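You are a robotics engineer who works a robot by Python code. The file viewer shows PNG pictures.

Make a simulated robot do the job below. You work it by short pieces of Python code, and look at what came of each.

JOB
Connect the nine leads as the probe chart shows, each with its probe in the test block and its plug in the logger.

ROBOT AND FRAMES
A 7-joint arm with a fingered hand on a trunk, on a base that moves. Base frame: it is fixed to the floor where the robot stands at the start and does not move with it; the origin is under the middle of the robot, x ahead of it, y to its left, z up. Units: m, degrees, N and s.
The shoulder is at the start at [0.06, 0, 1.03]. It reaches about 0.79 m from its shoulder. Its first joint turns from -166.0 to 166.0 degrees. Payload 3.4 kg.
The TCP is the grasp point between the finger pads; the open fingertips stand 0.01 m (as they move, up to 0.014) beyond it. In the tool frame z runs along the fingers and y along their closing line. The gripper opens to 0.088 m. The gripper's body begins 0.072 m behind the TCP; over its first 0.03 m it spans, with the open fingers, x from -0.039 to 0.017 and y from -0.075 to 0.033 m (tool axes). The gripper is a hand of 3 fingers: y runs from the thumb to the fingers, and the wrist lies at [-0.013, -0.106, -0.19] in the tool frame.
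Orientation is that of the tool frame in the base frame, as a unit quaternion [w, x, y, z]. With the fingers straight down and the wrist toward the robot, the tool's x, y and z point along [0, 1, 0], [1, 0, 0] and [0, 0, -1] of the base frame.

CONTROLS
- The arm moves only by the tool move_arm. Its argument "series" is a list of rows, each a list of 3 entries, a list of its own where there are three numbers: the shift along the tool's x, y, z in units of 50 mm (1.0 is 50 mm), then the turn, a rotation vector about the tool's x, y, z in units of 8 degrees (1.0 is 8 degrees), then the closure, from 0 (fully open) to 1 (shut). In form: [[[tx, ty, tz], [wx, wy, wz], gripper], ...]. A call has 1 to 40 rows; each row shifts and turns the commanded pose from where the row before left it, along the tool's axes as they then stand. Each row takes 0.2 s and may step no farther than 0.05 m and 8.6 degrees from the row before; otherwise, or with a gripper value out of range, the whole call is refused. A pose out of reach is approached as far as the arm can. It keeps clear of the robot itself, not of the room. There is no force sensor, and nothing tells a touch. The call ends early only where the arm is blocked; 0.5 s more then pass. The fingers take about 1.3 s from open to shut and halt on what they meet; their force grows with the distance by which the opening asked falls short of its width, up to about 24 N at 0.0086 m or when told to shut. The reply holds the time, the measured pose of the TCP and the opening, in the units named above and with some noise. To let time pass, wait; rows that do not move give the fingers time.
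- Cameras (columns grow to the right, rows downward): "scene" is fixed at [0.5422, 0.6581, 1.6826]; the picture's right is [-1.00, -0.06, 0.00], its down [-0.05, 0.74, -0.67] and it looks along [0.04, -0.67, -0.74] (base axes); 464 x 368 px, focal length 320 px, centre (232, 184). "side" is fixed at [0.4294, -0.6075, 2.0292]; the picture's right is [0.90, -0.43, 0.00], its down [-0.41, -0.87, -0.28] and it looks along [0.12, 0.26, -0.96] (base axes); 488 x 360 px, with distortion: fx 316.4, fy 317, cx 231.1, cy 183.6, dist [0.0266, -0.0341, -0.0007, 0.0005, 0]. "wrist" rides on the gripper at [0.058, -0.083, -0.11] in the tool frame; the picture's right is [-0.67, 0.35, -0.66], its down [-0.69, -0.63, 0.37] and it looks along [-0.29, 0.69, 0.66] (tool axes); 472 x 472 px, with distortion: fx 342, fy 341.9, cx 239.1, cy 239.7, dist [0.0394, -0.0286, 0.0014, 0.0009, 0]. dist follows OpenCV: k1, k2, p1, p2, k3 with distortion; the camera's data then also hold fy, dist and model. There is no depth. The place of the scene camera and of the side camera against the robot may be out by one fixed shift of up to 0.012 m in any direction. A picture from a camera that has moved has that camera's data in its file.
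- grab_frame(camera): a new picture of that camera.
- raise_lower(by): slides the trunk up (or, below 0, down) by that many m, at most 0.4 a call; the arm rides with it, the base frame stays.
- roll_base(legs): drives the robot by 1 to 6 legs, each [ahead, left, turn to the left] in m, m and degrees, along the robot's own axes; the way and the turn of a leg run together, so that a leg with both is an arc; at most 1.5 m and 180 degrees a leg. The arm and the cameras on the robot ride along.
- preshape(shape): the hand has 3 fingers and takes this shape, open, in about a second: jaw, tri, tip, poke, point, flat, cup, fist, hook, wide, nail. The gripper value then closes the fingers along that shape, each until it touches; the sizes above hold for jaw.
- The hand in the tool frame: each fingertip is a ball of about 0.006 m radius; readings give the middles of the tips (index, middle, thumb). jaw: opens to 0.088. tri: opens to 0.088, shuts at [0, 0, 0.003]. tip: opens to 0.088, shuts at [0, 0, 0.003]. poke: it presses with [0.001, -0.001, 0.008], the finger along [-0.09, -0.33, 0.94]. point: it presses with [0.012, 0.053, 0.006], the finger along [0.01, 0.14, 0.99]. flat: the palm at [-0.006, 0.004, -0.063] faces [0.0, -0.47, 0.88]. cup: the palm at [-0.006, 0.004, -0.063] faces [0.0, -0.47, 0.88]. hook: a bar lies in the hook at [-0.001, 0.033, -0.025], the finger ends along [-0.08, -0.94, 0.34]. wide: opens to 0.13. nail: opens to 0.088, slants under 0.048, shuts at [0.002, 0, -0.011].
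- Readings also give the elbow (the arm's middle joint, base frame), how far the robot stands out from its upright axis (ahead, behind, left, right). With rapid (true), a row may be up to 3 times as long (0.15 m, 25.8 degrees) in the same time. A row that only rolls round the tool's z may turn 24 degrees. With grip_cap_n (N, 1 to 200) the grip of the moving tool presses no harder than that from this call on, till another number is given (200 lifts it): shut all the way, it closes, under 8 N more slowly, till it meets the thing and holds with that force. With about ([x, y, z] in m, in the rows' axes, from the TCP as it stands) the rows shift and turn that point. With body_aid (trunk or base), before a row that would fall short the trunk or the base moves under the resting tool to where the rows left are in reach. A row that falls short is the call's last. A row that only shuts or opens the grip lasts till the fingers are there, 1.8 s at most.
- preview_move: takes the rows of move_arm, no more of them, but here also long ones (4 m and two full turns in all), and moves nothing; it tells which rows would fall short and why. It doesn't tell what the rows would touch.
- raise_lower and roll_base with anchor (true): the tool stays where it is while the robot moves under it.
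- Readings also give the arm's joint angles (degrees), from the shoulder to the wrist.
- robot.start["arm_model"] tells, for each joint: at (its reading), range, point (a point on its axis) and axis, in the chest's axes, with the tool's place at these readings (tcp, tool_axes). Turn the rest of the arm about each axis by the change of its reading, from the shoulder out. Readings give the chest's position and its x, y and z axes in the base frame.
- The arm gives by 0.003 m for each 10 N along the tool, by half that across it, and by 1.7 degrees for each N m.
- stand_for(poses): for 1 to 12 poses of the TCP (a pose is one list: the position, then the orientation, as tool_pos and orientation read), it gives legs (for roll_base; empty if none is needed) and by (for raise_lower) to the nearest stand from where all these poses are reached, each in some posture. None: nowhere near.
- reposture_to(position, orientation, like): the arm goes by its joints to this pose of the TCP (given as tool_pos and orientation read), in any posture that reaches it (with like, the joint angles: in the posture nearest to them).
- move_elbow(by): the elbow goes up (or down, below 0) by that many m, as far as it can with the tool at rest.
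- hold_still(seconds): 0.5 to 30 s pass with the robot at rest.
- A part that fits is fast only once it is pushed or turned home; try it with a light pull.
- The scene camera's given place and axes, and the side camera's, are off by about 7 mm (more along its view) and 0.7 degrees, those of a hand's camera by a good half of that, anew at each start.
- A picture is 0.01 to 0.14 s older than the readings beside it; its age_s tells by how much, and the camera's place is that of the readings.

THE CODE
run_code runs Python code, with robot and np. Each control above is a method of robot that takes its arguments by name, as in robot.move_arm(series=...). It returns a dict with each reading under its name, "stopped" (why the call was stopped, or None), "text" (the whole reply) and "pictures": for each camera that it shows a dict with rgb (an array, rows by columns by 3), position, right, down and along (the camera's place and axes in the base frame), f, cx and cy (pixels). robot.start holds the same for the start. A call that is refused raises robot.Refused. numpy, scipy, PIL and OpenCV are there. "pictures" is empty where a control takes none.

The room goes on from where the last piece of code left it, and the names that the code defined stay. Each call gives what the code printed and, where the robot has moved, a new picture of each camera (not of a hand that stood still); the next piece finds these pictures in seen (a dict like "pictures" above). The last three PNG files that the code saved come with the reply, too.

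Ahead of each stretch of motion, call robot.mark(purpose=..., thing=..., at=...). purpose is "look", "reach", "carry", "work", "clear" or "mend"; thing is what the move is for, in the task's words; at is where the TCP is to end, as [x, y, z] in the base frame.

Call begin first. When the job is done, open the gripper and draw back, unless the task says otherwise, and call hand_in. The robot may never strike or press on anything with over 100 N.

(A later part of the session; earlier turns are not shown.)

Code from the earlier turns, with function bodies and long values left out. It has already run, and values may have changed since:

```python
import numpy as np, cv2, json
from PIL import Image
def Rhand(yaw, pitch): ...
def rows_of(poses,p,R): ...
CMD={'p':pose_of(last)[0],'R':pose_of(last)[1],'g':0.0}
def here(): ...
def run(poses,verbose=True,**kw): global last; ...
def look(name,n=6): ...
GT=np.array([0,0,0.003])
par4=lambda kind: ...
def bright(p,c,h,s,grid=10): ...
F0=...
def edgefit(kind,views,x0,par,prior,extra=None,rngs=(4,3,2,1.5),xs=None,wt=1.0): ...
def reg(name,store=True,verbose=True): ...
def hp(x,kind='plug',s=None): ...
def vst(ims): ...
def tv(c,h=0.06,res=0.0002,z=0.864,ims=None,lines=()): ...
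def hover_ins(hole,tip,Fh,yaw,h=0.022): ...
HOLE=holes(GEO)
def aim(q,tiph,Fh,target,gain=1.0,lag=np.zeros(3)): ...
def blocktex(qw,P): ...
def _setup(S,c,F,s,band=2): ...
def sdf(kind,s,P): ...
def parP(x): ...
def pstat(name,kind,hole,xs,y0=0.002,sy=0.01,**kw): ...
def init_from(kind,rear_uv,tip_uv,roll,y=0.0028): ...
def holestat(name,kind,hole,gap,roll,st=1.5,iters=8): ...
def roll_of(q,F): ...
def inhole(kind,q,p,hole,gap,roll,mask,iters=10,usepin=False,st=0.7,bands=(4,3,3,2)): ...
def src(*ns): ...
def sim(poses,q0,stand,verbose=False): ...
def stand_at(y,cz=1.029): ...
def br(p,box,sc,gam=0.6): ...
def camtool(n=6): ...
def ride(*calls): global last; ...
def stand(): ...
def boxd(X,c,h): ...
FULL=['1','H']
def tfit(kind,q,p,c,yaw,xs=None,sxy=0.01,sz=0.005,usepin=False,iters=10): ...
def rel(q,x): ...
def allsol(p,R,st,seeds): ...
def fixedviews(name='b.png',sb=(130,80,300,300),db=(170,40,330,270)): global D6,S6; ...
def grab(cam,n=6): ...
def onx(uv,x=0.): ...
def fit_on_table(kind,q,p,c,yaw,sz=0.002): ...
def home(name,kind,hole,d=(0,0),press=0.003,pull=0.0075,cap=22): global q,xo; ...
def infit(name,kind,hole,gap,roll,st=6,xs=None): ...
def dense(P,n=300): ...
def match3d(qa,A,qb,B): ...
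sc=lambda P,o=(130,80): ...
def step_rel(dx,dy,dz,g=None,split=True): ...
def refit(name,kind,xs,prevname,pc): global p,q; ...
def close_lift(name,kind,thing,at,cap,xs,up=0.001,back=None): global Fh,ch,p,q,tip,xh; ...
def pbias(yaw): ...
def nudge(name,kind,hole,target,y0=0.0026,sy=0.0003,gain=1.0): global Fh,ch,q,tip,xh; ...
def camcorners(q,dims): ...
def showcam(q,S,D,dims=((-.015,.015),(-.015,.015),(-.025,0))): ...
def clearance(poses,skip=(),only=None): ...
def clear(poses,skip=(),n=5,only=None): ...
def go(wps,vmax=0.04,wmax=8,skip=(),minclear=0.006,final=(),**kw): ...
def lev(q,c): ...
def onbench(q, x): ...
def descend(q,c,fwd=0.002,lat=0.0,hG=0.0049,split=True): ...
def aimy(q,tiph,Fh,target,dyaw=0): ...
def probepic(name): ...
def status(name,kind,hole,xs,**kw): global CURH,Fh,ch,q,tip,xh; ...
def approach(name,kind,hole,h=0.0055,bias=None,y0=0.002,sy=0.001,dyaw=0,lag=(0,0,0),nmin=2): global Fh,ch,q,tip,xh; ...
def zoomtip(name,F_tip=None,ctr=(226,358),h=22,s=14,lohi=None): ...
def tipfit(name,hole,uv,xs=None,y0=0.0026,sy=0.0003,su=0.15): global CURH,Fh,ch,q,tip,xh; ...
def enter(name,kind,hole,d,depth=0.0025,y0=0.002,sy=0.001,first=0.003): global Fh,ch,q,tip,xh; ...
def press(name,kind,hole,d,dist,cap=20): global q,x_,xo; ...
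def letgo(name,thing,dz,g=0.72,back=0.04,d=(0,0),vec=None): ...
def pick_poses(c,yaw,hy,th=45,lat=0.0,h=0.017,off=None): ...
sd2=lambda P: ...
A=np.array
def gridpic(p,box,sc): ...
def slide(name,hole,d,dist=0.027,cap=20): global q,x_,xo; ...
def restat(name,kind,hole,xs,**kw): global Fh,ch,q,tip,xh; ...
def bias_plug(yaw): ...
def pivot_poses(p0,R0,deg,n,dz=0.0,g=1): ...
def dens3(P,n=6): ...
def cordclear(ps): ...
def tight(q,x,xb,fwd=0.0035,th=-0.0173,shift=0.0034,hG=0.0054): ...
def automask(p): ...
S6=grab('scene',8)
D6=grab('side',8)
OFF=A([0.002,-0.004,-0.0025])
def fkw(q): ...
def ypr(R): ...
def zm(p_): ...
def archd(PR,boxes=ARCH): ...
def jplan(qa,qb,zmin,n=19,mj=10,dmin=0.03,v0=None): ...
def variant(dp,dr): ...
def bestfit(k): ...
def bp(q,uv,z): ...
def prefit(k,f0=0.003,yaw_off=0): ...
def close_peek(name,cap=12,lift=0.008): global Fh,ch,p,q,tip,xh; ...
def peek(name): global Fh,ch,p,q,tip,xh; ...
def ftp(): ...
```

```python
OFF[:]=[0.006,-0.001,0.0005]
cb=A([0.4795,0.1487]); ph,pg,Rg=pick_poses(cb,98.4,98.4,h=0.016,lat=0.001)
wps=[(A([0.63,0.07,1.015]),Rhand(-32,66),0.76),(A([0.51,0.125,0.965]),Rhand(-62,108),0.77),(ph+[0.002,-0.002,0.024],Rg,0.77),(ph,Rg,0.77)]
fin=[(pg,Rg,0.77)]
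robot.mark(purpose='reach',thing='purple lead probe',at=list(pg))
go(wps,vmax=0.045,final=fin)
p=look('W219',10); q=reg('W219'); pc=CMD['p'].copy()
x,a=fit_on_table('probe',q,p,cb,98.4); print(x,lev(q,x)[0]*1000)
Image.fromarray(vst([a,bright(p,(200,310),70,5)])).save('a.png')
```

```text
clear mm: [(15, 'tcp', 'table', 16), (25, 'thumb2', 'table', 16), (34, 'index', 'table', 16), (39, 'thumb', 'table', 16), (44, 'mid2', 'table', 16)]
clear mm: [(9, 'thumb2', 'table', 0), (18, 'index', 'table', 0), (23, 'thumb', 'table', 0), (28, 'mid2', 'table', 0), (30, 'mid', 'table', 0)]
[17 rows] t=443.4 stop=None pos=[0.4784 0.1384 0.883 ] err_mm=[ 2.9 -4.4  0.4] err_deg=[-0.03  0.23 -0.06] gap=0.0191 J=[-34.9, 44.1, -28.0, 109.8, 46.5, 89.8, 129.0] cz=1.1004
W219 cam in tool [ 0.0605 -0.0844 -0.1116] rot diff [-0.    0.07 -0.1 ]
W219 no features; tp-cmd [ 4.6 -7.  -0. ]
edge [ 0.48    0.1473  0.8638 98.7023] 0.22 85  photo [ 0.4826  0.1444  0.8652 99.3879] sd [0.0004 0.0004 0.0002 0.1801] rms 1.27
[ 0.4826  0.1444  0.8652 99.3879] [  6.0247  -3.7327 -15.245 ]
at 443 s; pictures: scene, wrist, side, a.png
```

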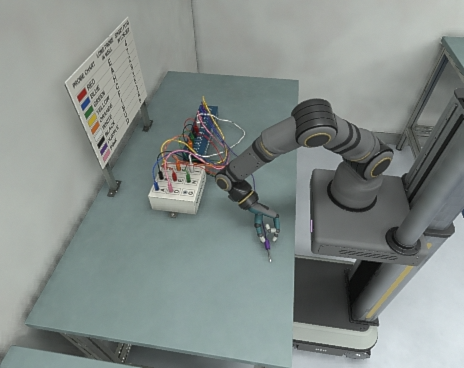

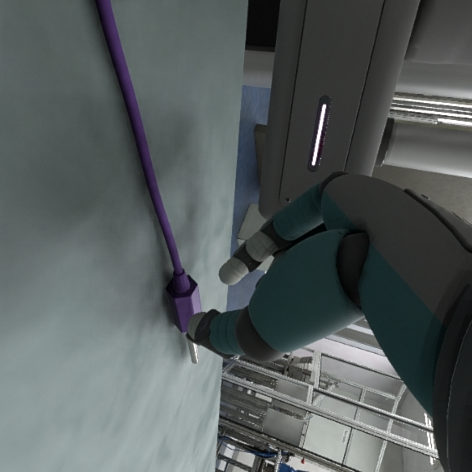

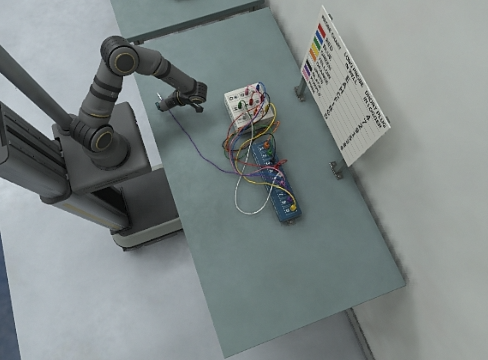

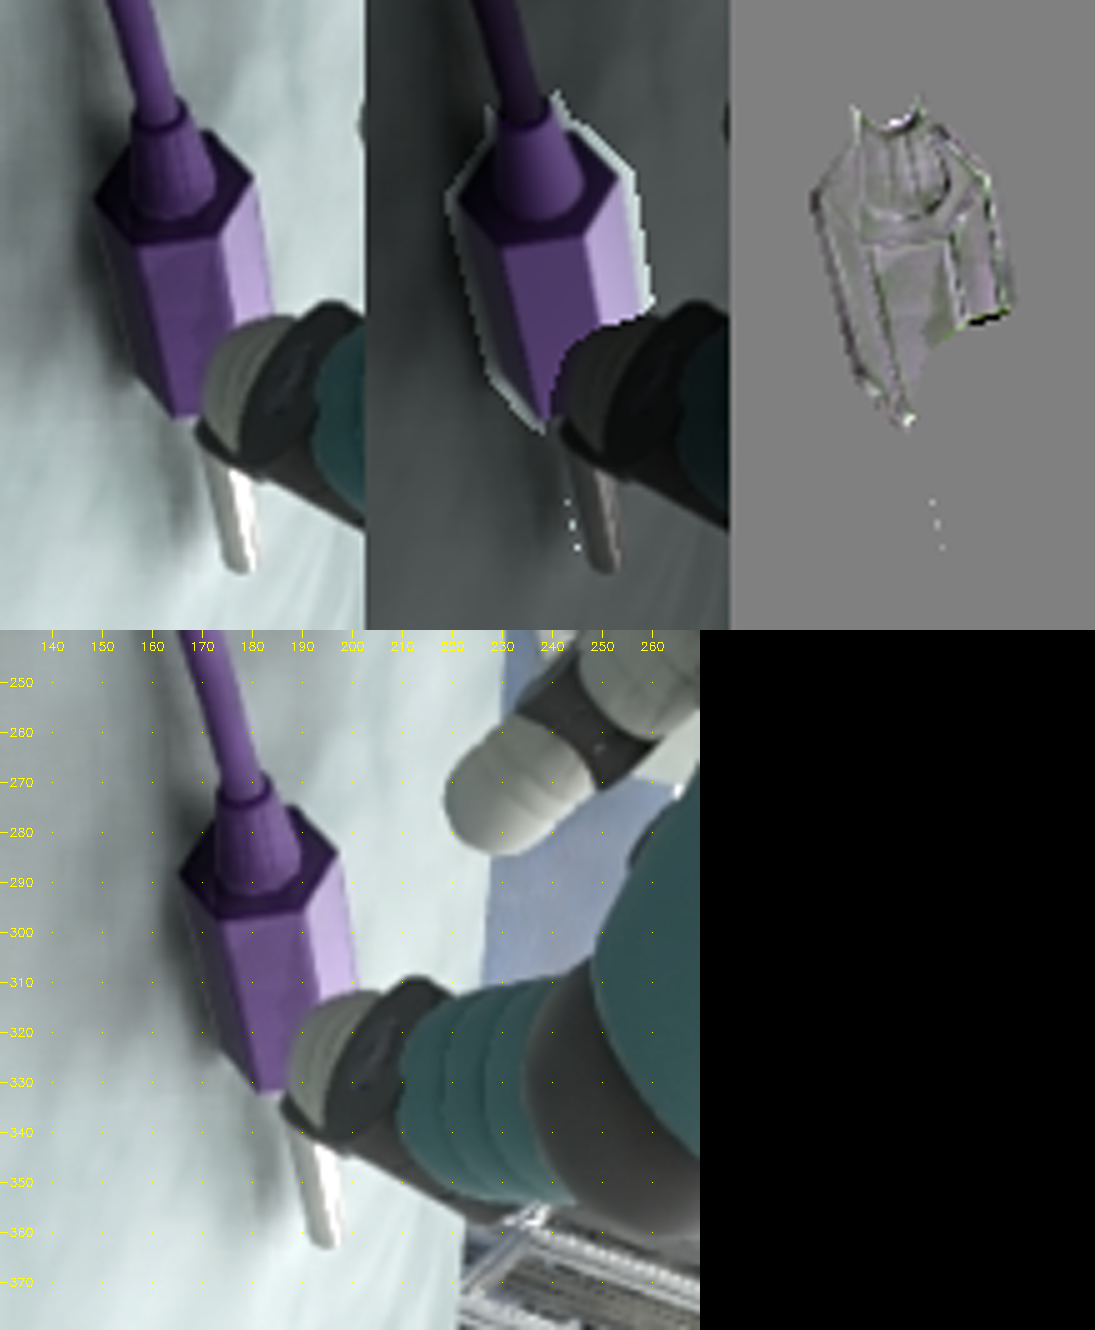

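```python
x=x+0.3*A([0.48-0.4826,0.1473-0.1444,0.8638-0.8652,0])
descend(q,x,fwd=0.004,lat=0.001,hG=0.0051); ftp()
p=look('W220',10); q=reg('W220',verbose=False)
r_,xx,yy=lev(q,x); c0=q['tp']+q['tR']@GT+xx*0.004+yy*0.0008+[0,0,-0.001]
m=automask(p); xe,sd,e,n=edgefit('probe',[(q,p,m)],np.r_[c0,99],par4('probe'),[.002,.002,.0015,3],rngs=(4,3,2,1.5)); print(lev(q,xe)[0]*1000,e,n)
x2,a=tfit('probe',q,p,c0[:2],99,xs=xe,sxy=0.002,sz=0.002); print(lev(q,x2)[0]*1000); Image.fromarray(vst([a,bright(p,(210,305),60,6)])).save('a.png')
```

```text
end relative to pinch [  7.   -3.1 -15.7]
step [3.6 3.6 0. ] -17.1
clear mm: [(8, 'thumb2', 'table', 1), (17, 'index', 'table', 1)]
[2 rows] t=444.4 stop=None pos=[0.4818 0.1439 0.8696] err_mm=[ 2.7 -2.5  4. ] err_deg=[ 0.08  0.19 -0.16] gap=0.0189 J=[-34.3, 47.3, -26.7, 107.7, 48.0, 88.8, 128.6] cz=1.1006
idx [ 0.6 17.6 -0.7] thb [ -0.1 -16.4   0.4] sep 34.0
W220 cam in tool [ 0.0601 -0.0837 -0.1099] rot diff [ 0.02  0.05 -0.14]
[ 3.235   0.9747 -0.175 ] 0.2979861337395356 46
photo [  0.4801   0.1473   0.8658 100.1363] sd [0.0007 0.0006 0.0003 0.6905] rms 1.27
[ 2.8952  1.8309 -0.2324]
at 444 s; pictures: scene, wrist, side, a.png
```

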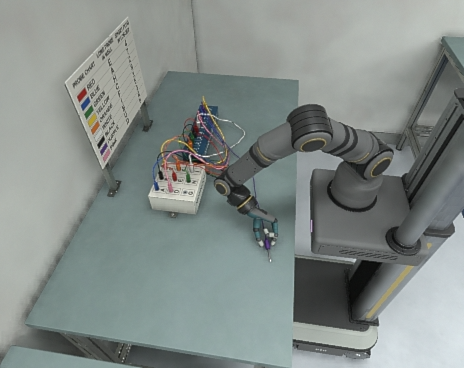

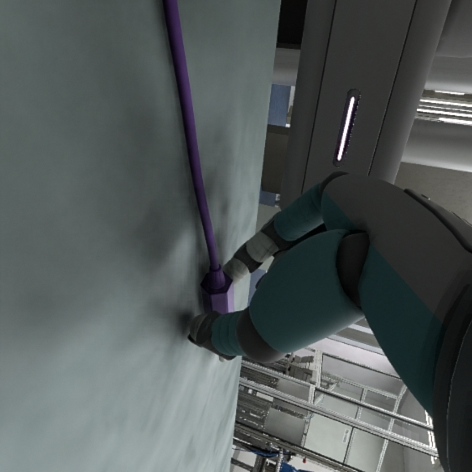

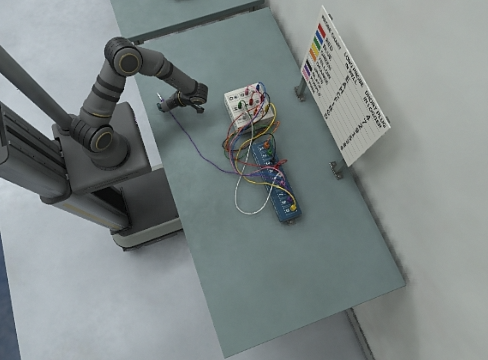

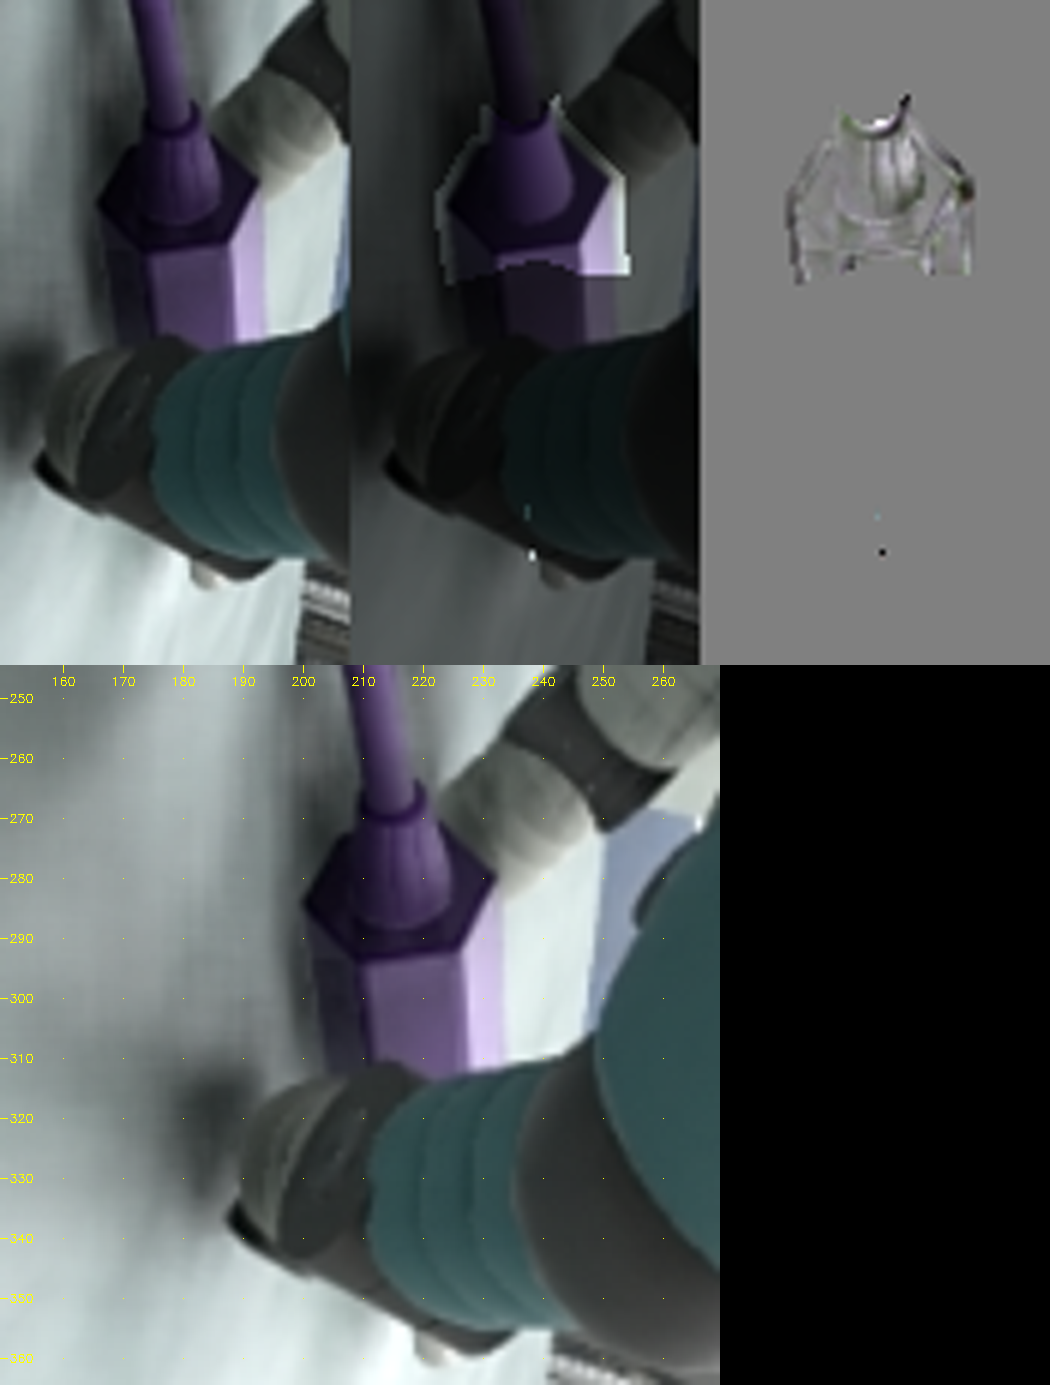

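```python
p0,R0,g=here(); d=-yy*0.0015-xx*0.001+[0,0,0.0006]
run([(p0+d,R0,0.85),(p0+d,R0,1.0)],grip_cap_n=14); ftp()
peek('W221')
```

```text
[2 rows] t=445.5 stop=None pos=[0.4825 0.1424 0.8687] err_mm=[ 1.7 -3.2  2.5] err_deg=[ 0.25  0.39 -0.17] gap=0.0157 J=[-34.0, 47.8, -26.6, 107.0, 47.9, 89.3, 128.8] cz=1.1001
idx [-1.2 12.   0.5] thb [-2.2 -8.4  1.2] sep 20.4
W221 cam in tool [ 0.0586 -0.0853 -0.11  ] rot diff [ 0.1  -0.08  0.08]
mm [-4.9 -3.1  2.7] deg [-7.7  0.7  0.7] sd [0.9 0.6 0.3] [0.8 0.1 0.2] rms 1.71 tip [49.  -2.4  2.1]
mm [-1.4  0.2  1.3] deg [ 8.1  0.1 -1.1] sd [0.9 0.6 0.3] [0.4 0.1 0.2] rms 1.41 tip [52.5 -0.8  1.2]
mm [ 2.4  2.8 -0. ] deg [23.6 -0.6 -1.8] sd [1.  0.7 0.3] [0.9 0.2 0.3] rms 1.56 tip [56.4  1.   0.2]
at 445 s; pictures: scene, wrist, side, a.png
```

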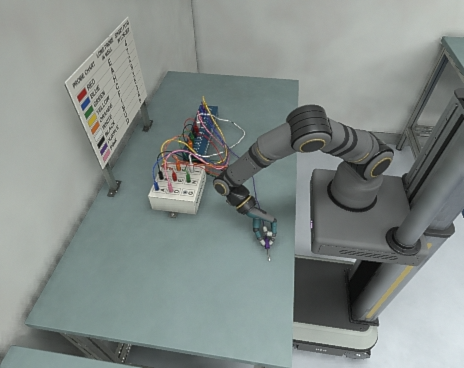

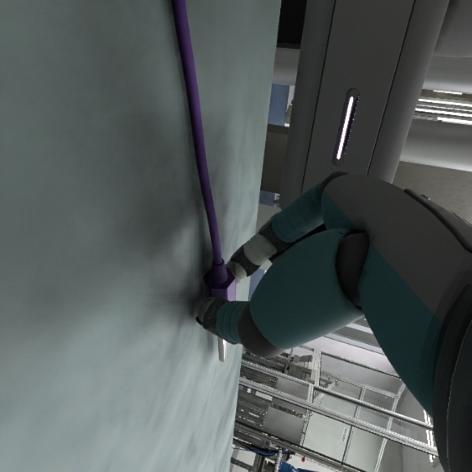

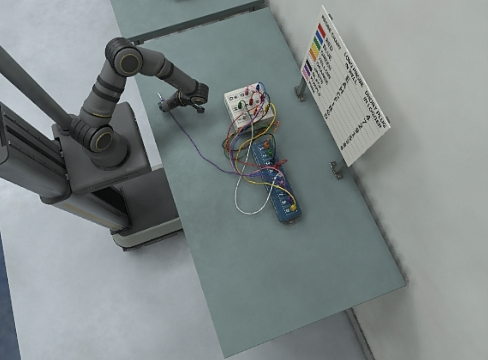

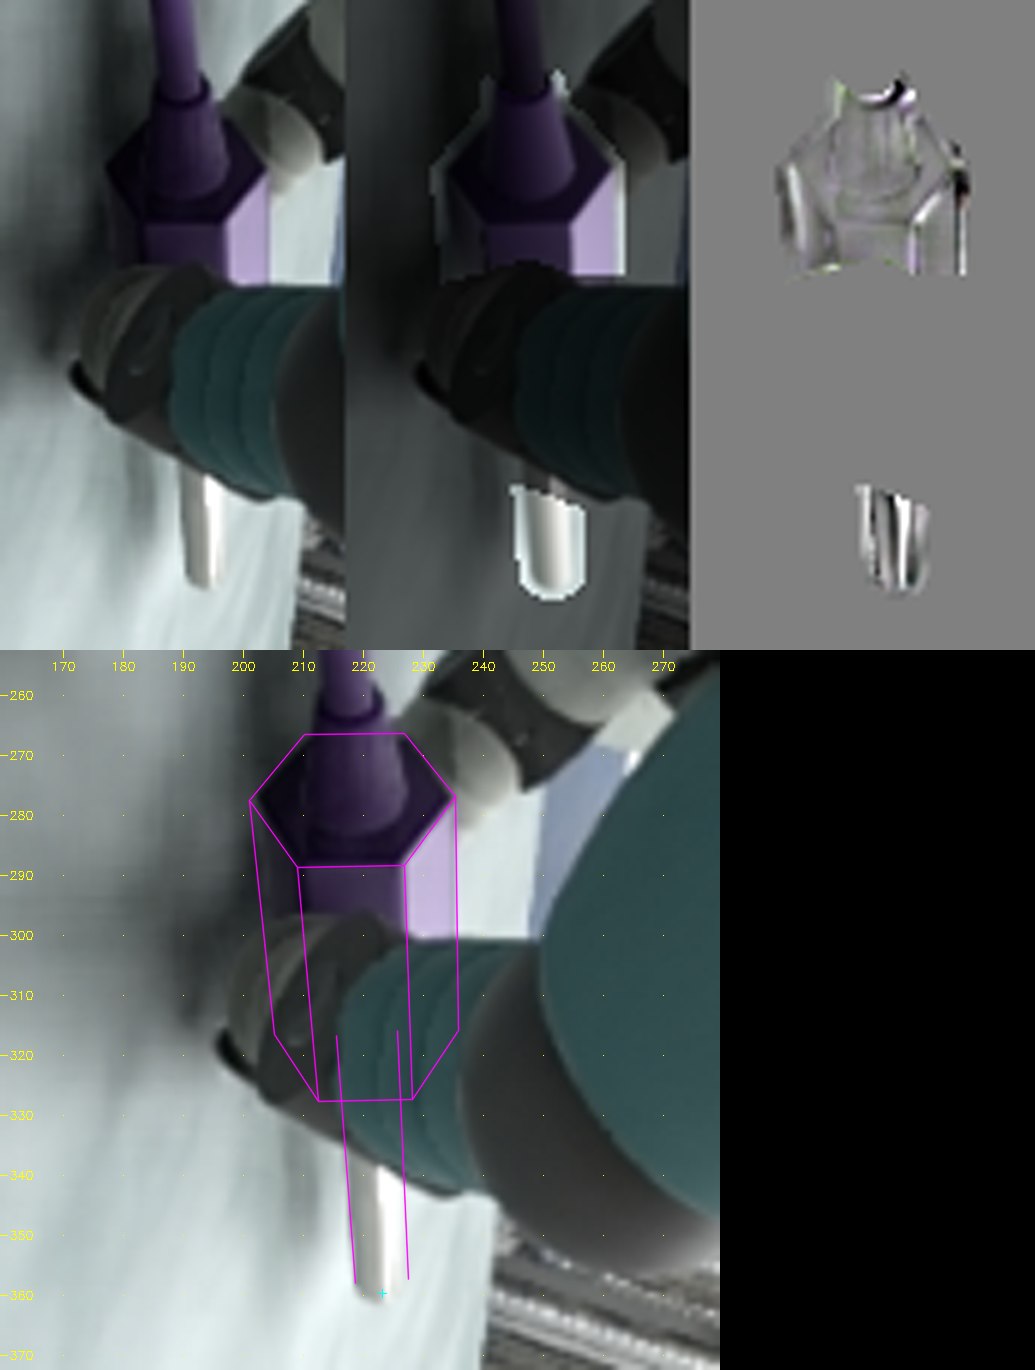

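```python
p0,R0,g=here()
run([(p0-yy*0.0026+[0,0,0.0008],R0,1.0)]); ftp()
peek('W222')
```

```text
[1 rows] t=446.1 stop=None pos=[0.4869 0.1437 0.868 ] err_mm=[ 3.6 -2.3  1. ] err_deg=[ 0.18  0.31 -0.2 ] gap=0.0138 J=[-34.0, 47.9, -26.6, 106.4, 48.0, 89.4, 129.1] cz=1.1
idx [ 0.  10.5  0. ] thb [ -0.8 -10.6   1.3] sep 21.1
W222 cam in tool [ 0.0578 -0.0844 -0.1102] rot diff [ 0.09 -0.02 -0.04]
mm [0.7 0.9 0.6] deg [-40.3   1.3  -0.5] sd [1.1 0.8 0.4] [1.1 0.1 0.4] rms 1.49 tip [54.7  0.1 -0.4]
mm [ 2.5  2.3 -0.1] deg [11.5  0.6 -1.6] sd [0.9 0.7 0.3] [0.4 0.1 0.3] rms 1.37 tip [56.4  0.9 -0.9]
mm [ 3.   2.6 -0.3] deg [11.7  0.6 -1.6] sd [1.  0.7 0.3] [0.5 0.2 0.3] rms 1.37 tip [56.9  1.2 -1. ]
at 446 s; pictures: scene, wrist, side, a.png
```

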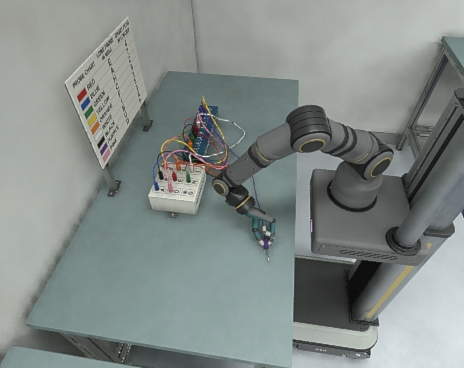

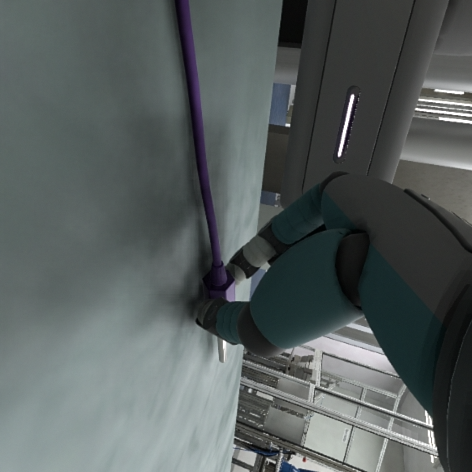

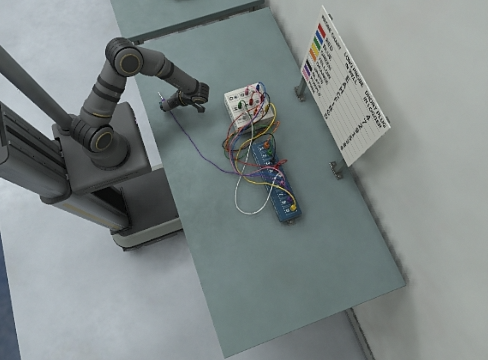

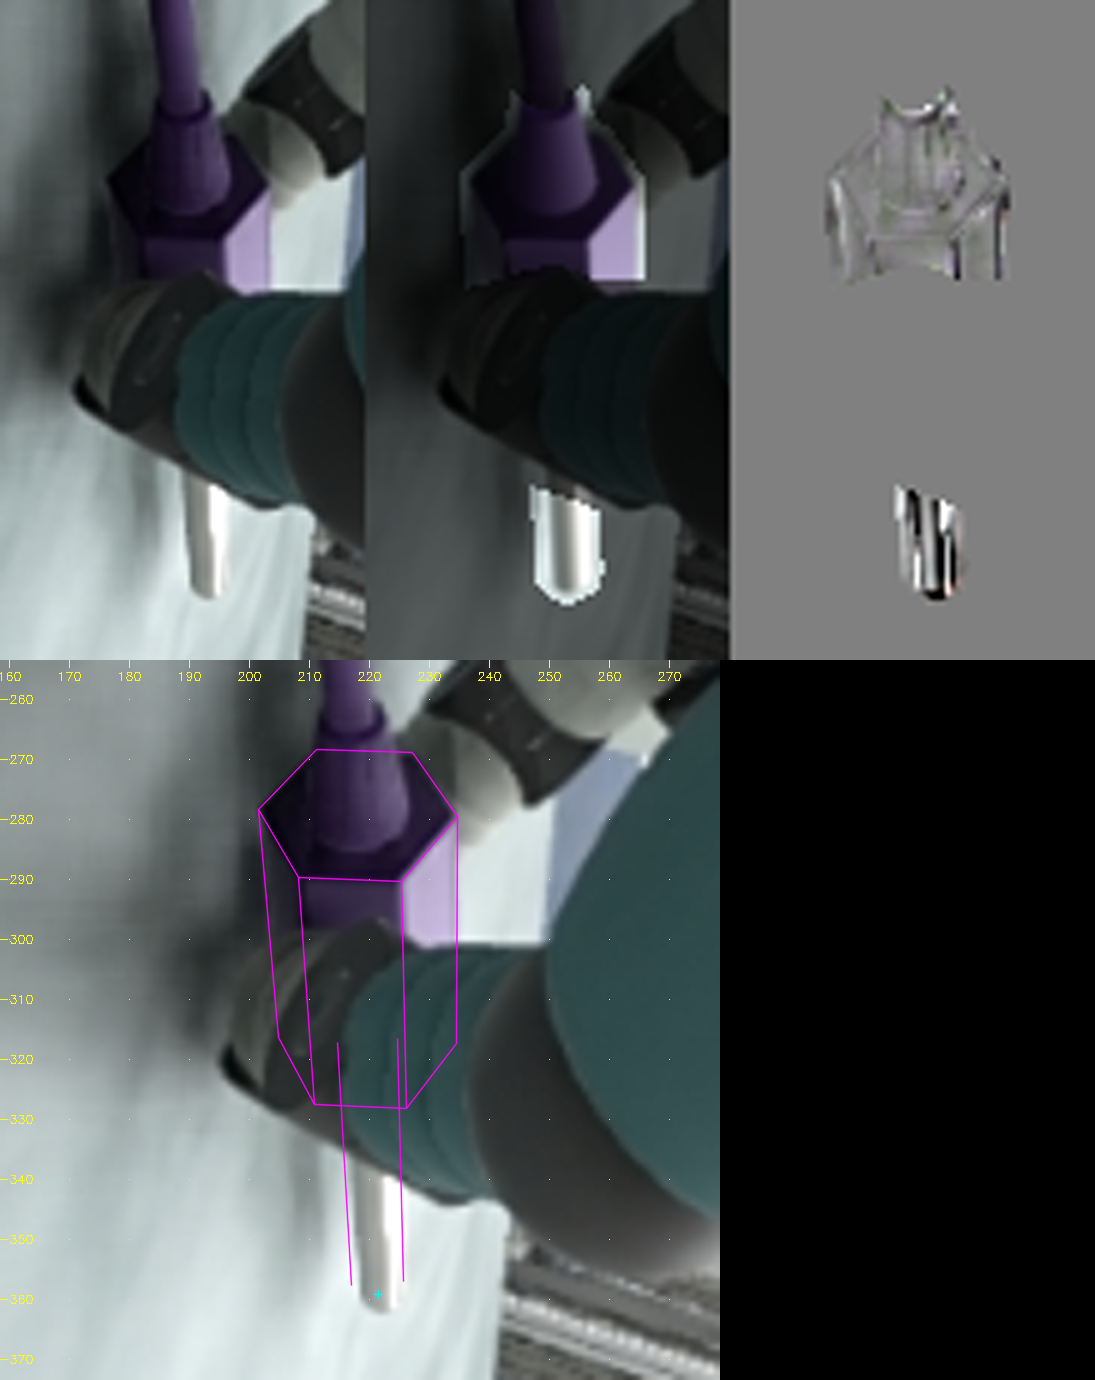

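```python
p0,R0,g=here(); b=-(R0@F0)[:,0]
robot.mark(purpose='carry',thing='purple lead probe',at=list(HOLE['G']+[0,0,0.016]))
run([(p0+[0,0,0.006],R0,1),(p0+b*0.001+[0,0,0.016],R0,1)]); ftp()
peek('W223')
```

```text
[2 rows] t=446.9 stop=None pos=[0.4867 0.1449 0.8833] err_mm=[ 3.2 -0.1  0.3] err_deg=[ 0.    0.26 -0.13] gap=0.0146 J=[-34.6, 45.3, -27.2, 107.1, 47.1, 90.6, 130.5] cz=1.0997
idx [-0.1 10.8 -0.8] thb [ -0.6 -11.2   1.1] sep 22.0
W223 cam in tool [ 0.0596 -0.0836 -0.1112] rot diff [ 0.01  0.04 -0.1 ]
mm [-1.7 -1.4  1.2] deg [-29.2   0.3   0.6] sd [0.5 0.4 0.2] [0.6 0.1 0.2] rms 1.62 tip [52.3 -1.   0.8]
mm [ 3.8  2.9 -0.9] deg [12.8 -0.5 -1.4] sd [0.5 0.3 0.2] [0.5 0.1 0.2] rms 1.5 tip [57.8  1.6 -0.5]
mm [ 2.5  2.  -0.4] deg [14.8 -0.4 -1.1] sd [0.4 0.3 0.2] [0.5 0.1 0.2] rms 1.46 tip [56.5  0.9 -0.2]
at 447 s; pictures: scene, wrist, side, a.png
```

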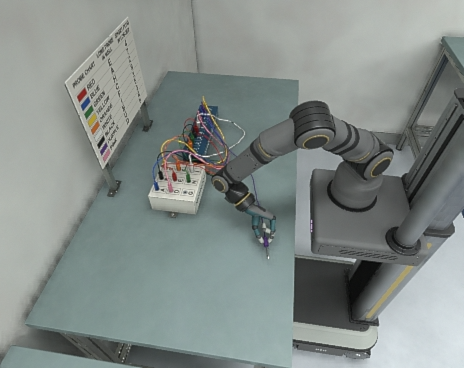

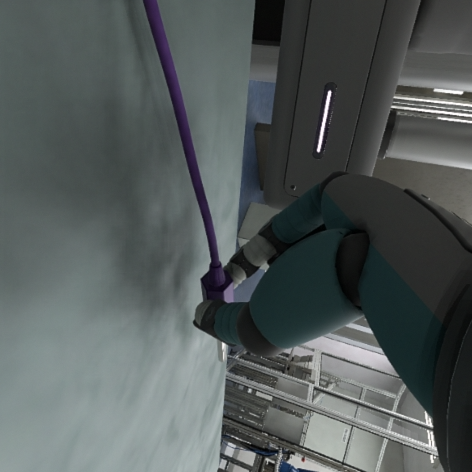

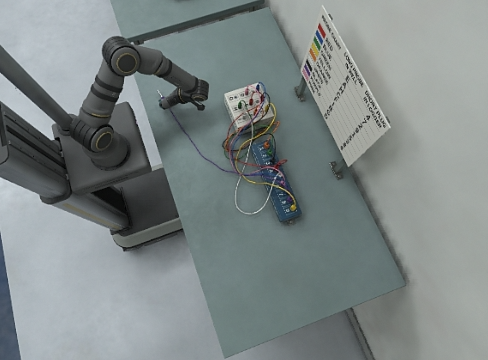

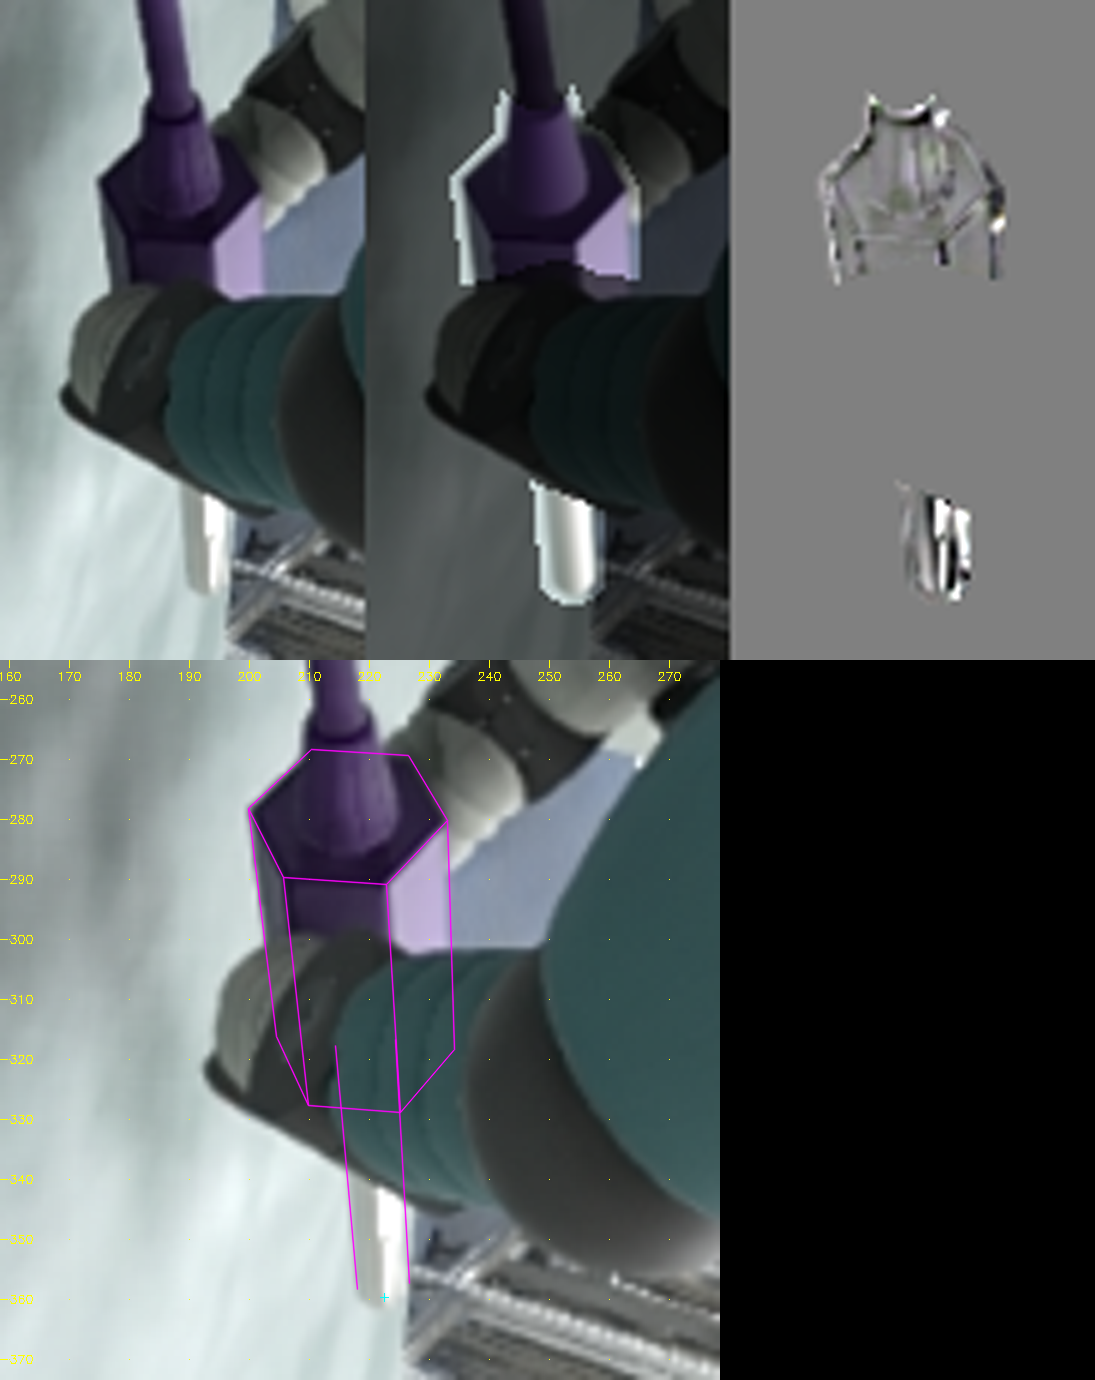

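```python
xg=A([0.004,0.0026,-0.0005,26,-6,-5.]); ch,Fh,s_=hp(xg,'probe'); tip=ch+Fh[:,0]*(s_['L']/2+s_['pin'])
OFF[:]=[0.0062,-0.002,-0.001]
p0,R0,g=here(); b=-(R0@F0)[:,0]
pi_,Ri=hover_ins('G',tip,Fh,-16,0.022)
wps=[(p0+b*0.01+[0,0,0.04],R0,1),(A([0.52,0.07,1.005]),Rhand(-62,104),1),(A([0.605,0.0,1.08]),Rhand(-40,68),1),(A([0.695,-0.005,1.075]),Rhand(-23,47),1),(pi_+[-0.004,-0.002,0.03],Ri,1),(pi_,Ri,1)]
go(wps,vmax=0.033,wmax=7,final=[(pi_+[0,0,-0.066],Ri,1)]); ftp()
q,xh,ch,Fh,tip=status('W224','probe','G',xg,y0=0.0026,sy=0.0003)
```

```text
clear mm: [(31, 'tcp', 'table', 0), (42, 'thumb2', 'table', 0), (50, 'index', 'table', 0), (55, 'thumb', 'table', 0), (61, 'mid2', 'table', 0)]
clear mm: [(15, 'thumb2', 'block', 0), (24, 'mid2', 'block', 0), (26, 'mid', 'block', 0), (28, 'thumb', 'block', 0), (29, 'index', 'H', 0)]
[20 rows] t=451.5 stop=None pos=[0.7423 0.0123 1.0134] err_mm=[ 5.1 -0.2  2.6] err_deg=[ 0.21  0.26 -0.23] gap=0.0098 J=[-63.2, 46.8, -47.2, 93.9, -39.6, 52.8, 170.0] cz=1.1001
idx [-0.1 10.8 -0.8] thb [ -0.6 -11.2   1.1] sep 22.0
W224 cam in tool [ 0.0575 -0.0832 -0.1098] rot diff [0.05 0.13 0.11]
 tp-cmd [ 7.  -0.1  2.1]
mm [ 4.1  2.5 -1.2] deg [20.5 -3.7 -1.8] sd [0.3 0.2 0.1] [0.7 0.2 0.2] rms 1.41 tip [58.   0.2  1.9]
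  W224 tip-hole [ 1.4 -1.9 25.1] axis [ 0.    -0.067 -0.998] sight line meets top at [  5.1 -19.5] thumb (array([ 1, -3]), 0.92)
at 452 s; pictures: scene, wrist, side, a.png
```

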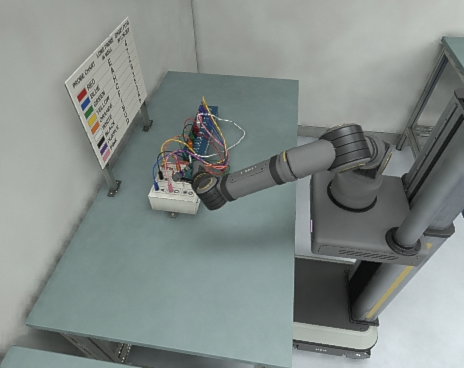

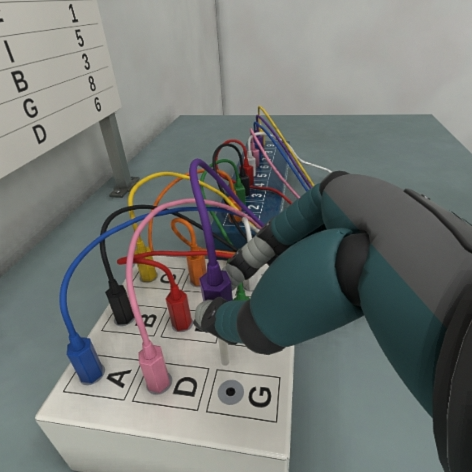

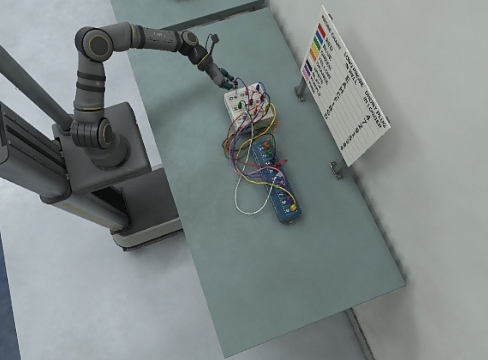

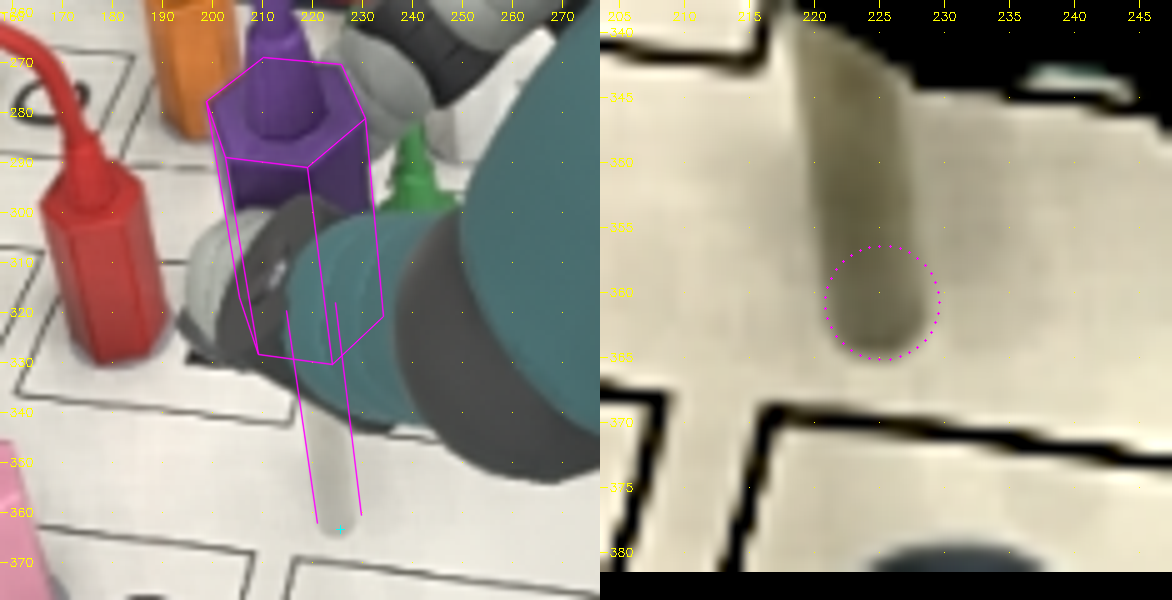

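```python
tipfit('W224','G',A([224.7,361.0]))
pa,Ra=aimy(q,tip,Fh,HOLE['G']+pbias(-16)+[0,0,0.0055],0)
t=robot.preview_move(series=rows_of([(pa,Ra,1),(pa+[0,0,-0.025],Ra,1),(pa+[0,0,-0.052],Ra,1)],CMD['p'],CMD['R']))['text']; print(t)
assert 'every row is in reach' in t
approach('W225','probe','G',h=0.0055,bias=pbias(-16),y0=0.0026,sy=0.0003); print(pbias(-16),ypr(CMD['R'])); ftp()
```

```text
mm [ 4.2  2.5 -1.2] deg [20.3 -3.6 -2. ] rms 1.47 tip-hole [ 1.7 -1.8 25. ] axis [ 0.004 -0.064 -0.998] sight [  5.4 -19.3]
every row is in reach
fingertips at the last pose, as now bent (base frame): [[0.738, -0.001, 0.938], [0.7, 0.025, 0.967], [0.744, 0.02, 0.937]]
[2 rows] t=452.7 stop=None pos=[0.7398 0.0115 0.9925] err_mm=[4.5 0.1 0.9] err_deg=[ 0.19  0.34 -0.38] gap=0.0113 J=[-63.1, 48.1, -47.7, 95.1, -35.6, 48.8, 170.0] cz=1.0999
W225 cam in tool [ 0.0585 -0.0818 -0.1091] rot diff [ 0.05 -0.    0.03]
 tp-cmd [7.1 0.1 1.1]
mm [ 4.2  2.6 -1.1] deg [20.7 -3.8 -2.8] sd [0.3 0.3 0.1] [0.6 0.1 0.2] rms 1.39 tip [57.9 -0.7  1.9]
  W225 tip-hole [-0.4  2.   4.6] axis [ 0.003  0.014 -1.   ] sight line meets top at [ 0.3 -0.8] thumb (array([ 1, -3]), 0.92)
[-0.0004  0.001   0.    ] (-16, 42, 3)
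idx [-0.8 10.8 -0.1] thb [ -0.7 -10.    0.1] sep 20.8
at 453 s; pictures: scene, wrist, side, a.png
```

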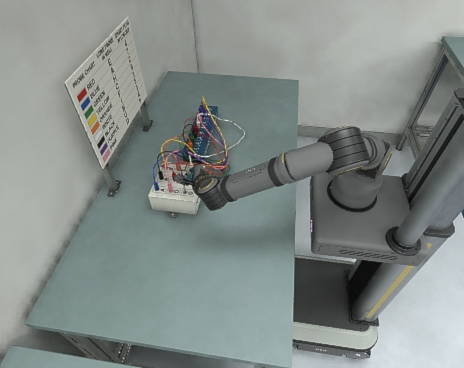

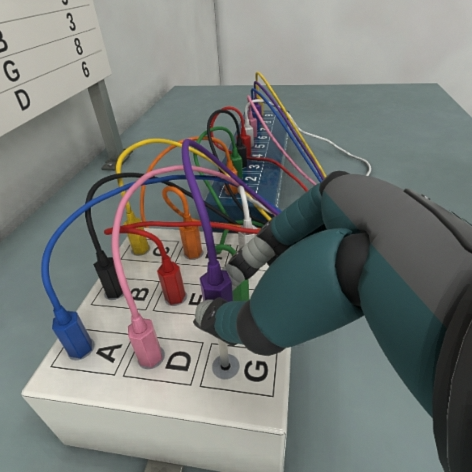

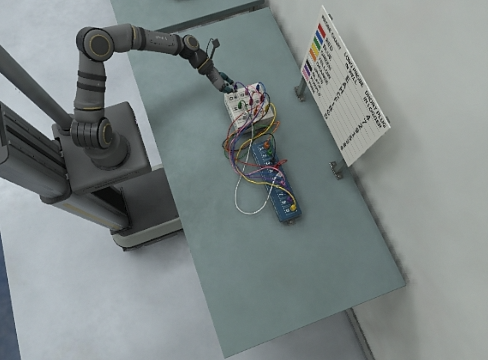

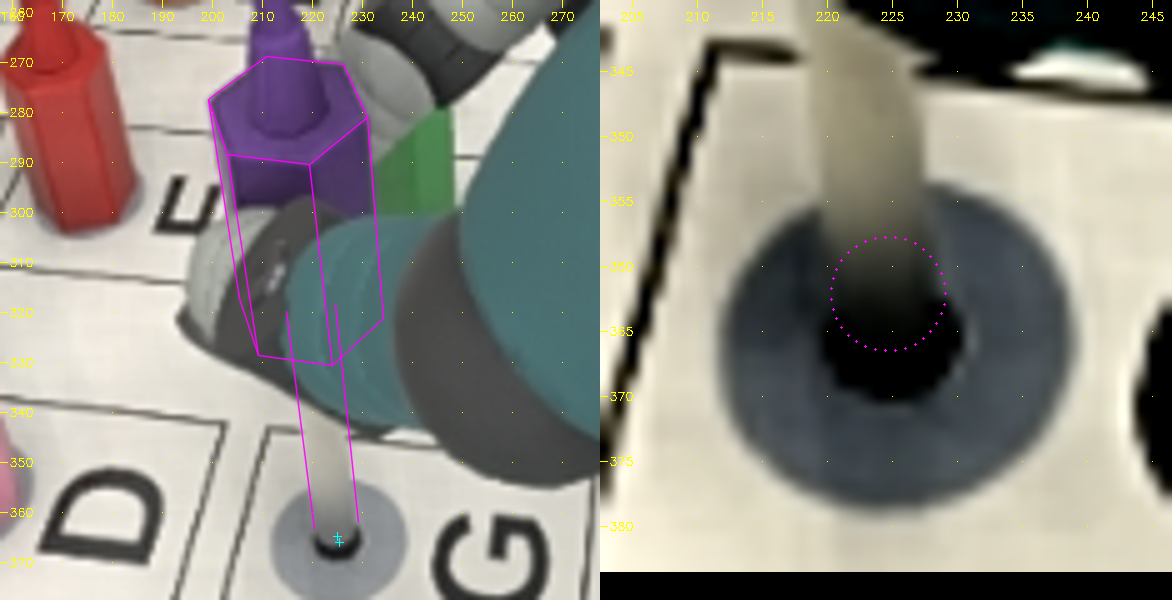

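```python
robot.mark(purpose='work',thing='purple lead probe',at=list(CMD['p']+[0,0,-0.045]))
enter('W226','probe','G',(0.0001,-0.0007),depth=0.004,y0=0.0026,sy=0.0003); ftp()
```

```text
[3 rows] t=453.8 stop=None pos=[0.7405 0.0087 0.9808] err_mm=[ 5.1 -2.  -2.3] err_deg=[ 0.19  0.34 -0.38] gap=0.0113 J=[-65.8, 52.2, -52.1, 95.3, -29.7, 46.1, 167.4] cz=1.0985
W226 cam in tool [ 0.0581 -0.0838 -0.1104] rot diff [0.09 0.08 0.17]
 tp-cmd [ 7.1 -0.7 -1. ]
mm [ 3.6  2.6 -1.1] deg [20.3 -2.8 -1.4] sd [0.4 0.3 0.1] [0.6 0.1 0.2] rms 1.36 tip [57.5  0.9  1.2]
  W226 tip-hole [-0.  -1.2 -5.6] axis [ 0.008 -0.017 -1.   ] sight line meets top at [-0.8  2.3] thumb (array([ 1, -3]), 0.91)
idx [-0.8 10.8 -0.1] thb [ -0.7 -10.    0.1] sep 20.8
at 454 s; pictures: scene, wrist, side, a.png
```

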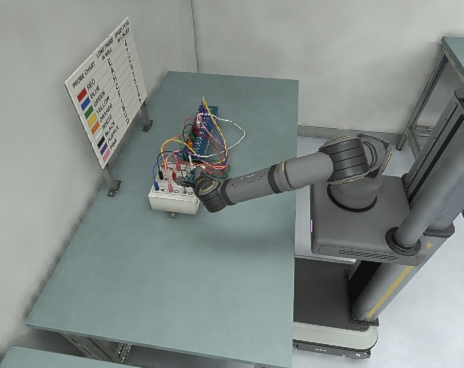

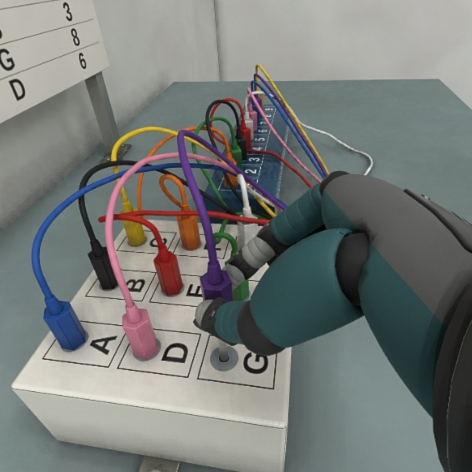

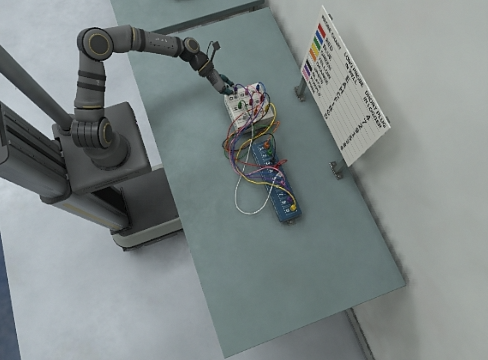

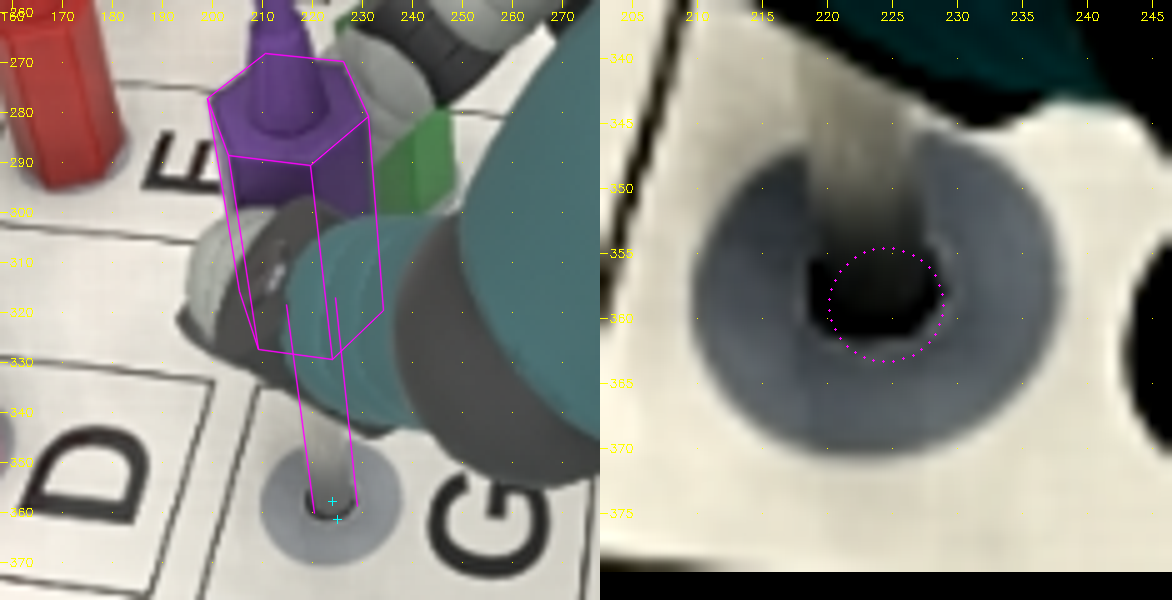

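```python
e_=slide('W227','G',(0.0014,0.0001),dist=0.026); print(e_*1000); ftp()
```

```text
[4 rows] t=455.1 stop=None pos=[0.7416 0.0103 0.9596] err_mm=[ 4.8 -0.5  2.5] err_deg=[ 0.16  0.19 -0.38] gap=0.0109 J=[-68.0, 59.2, -56.0, 94.7, -21.1, 42.9, 164.5] cz=1.0997
W227 cam in tool [ 0.0574 -0.0823 -0.1101] rot diff [-0.01 -0.12  0.18]
 tp-cmd [ 6.2 -0.5  2.7]
  try 14.1 1.4  try 14.4 1.37
 in hole: lateral [0.2 0. ] gap mm 14.4 +- 0.4 roll,tilt [-216.3    0.1    0.9] rms 1.37 centre in F0 [ 1.4  2.6 -1.7]
 thumb (array([ 1, -6]), 0.91)
 free tilt: lat [ 0. -0.] gap 14.3 ang [-216.2    0.1    0.8] sd [0.7 0.6 0.2] rms 1.37 centre off axis [ 0.6 -0.1] in F0 [ 1.5  2.7 -1.7]
[ 0.627  -0.0828]
idx [-1.8 10.7 -0.8] thb [ -2.  -10.2   0.1] sep 20.9
at 455 s; pictures: scene, wrist, side, a.png
```

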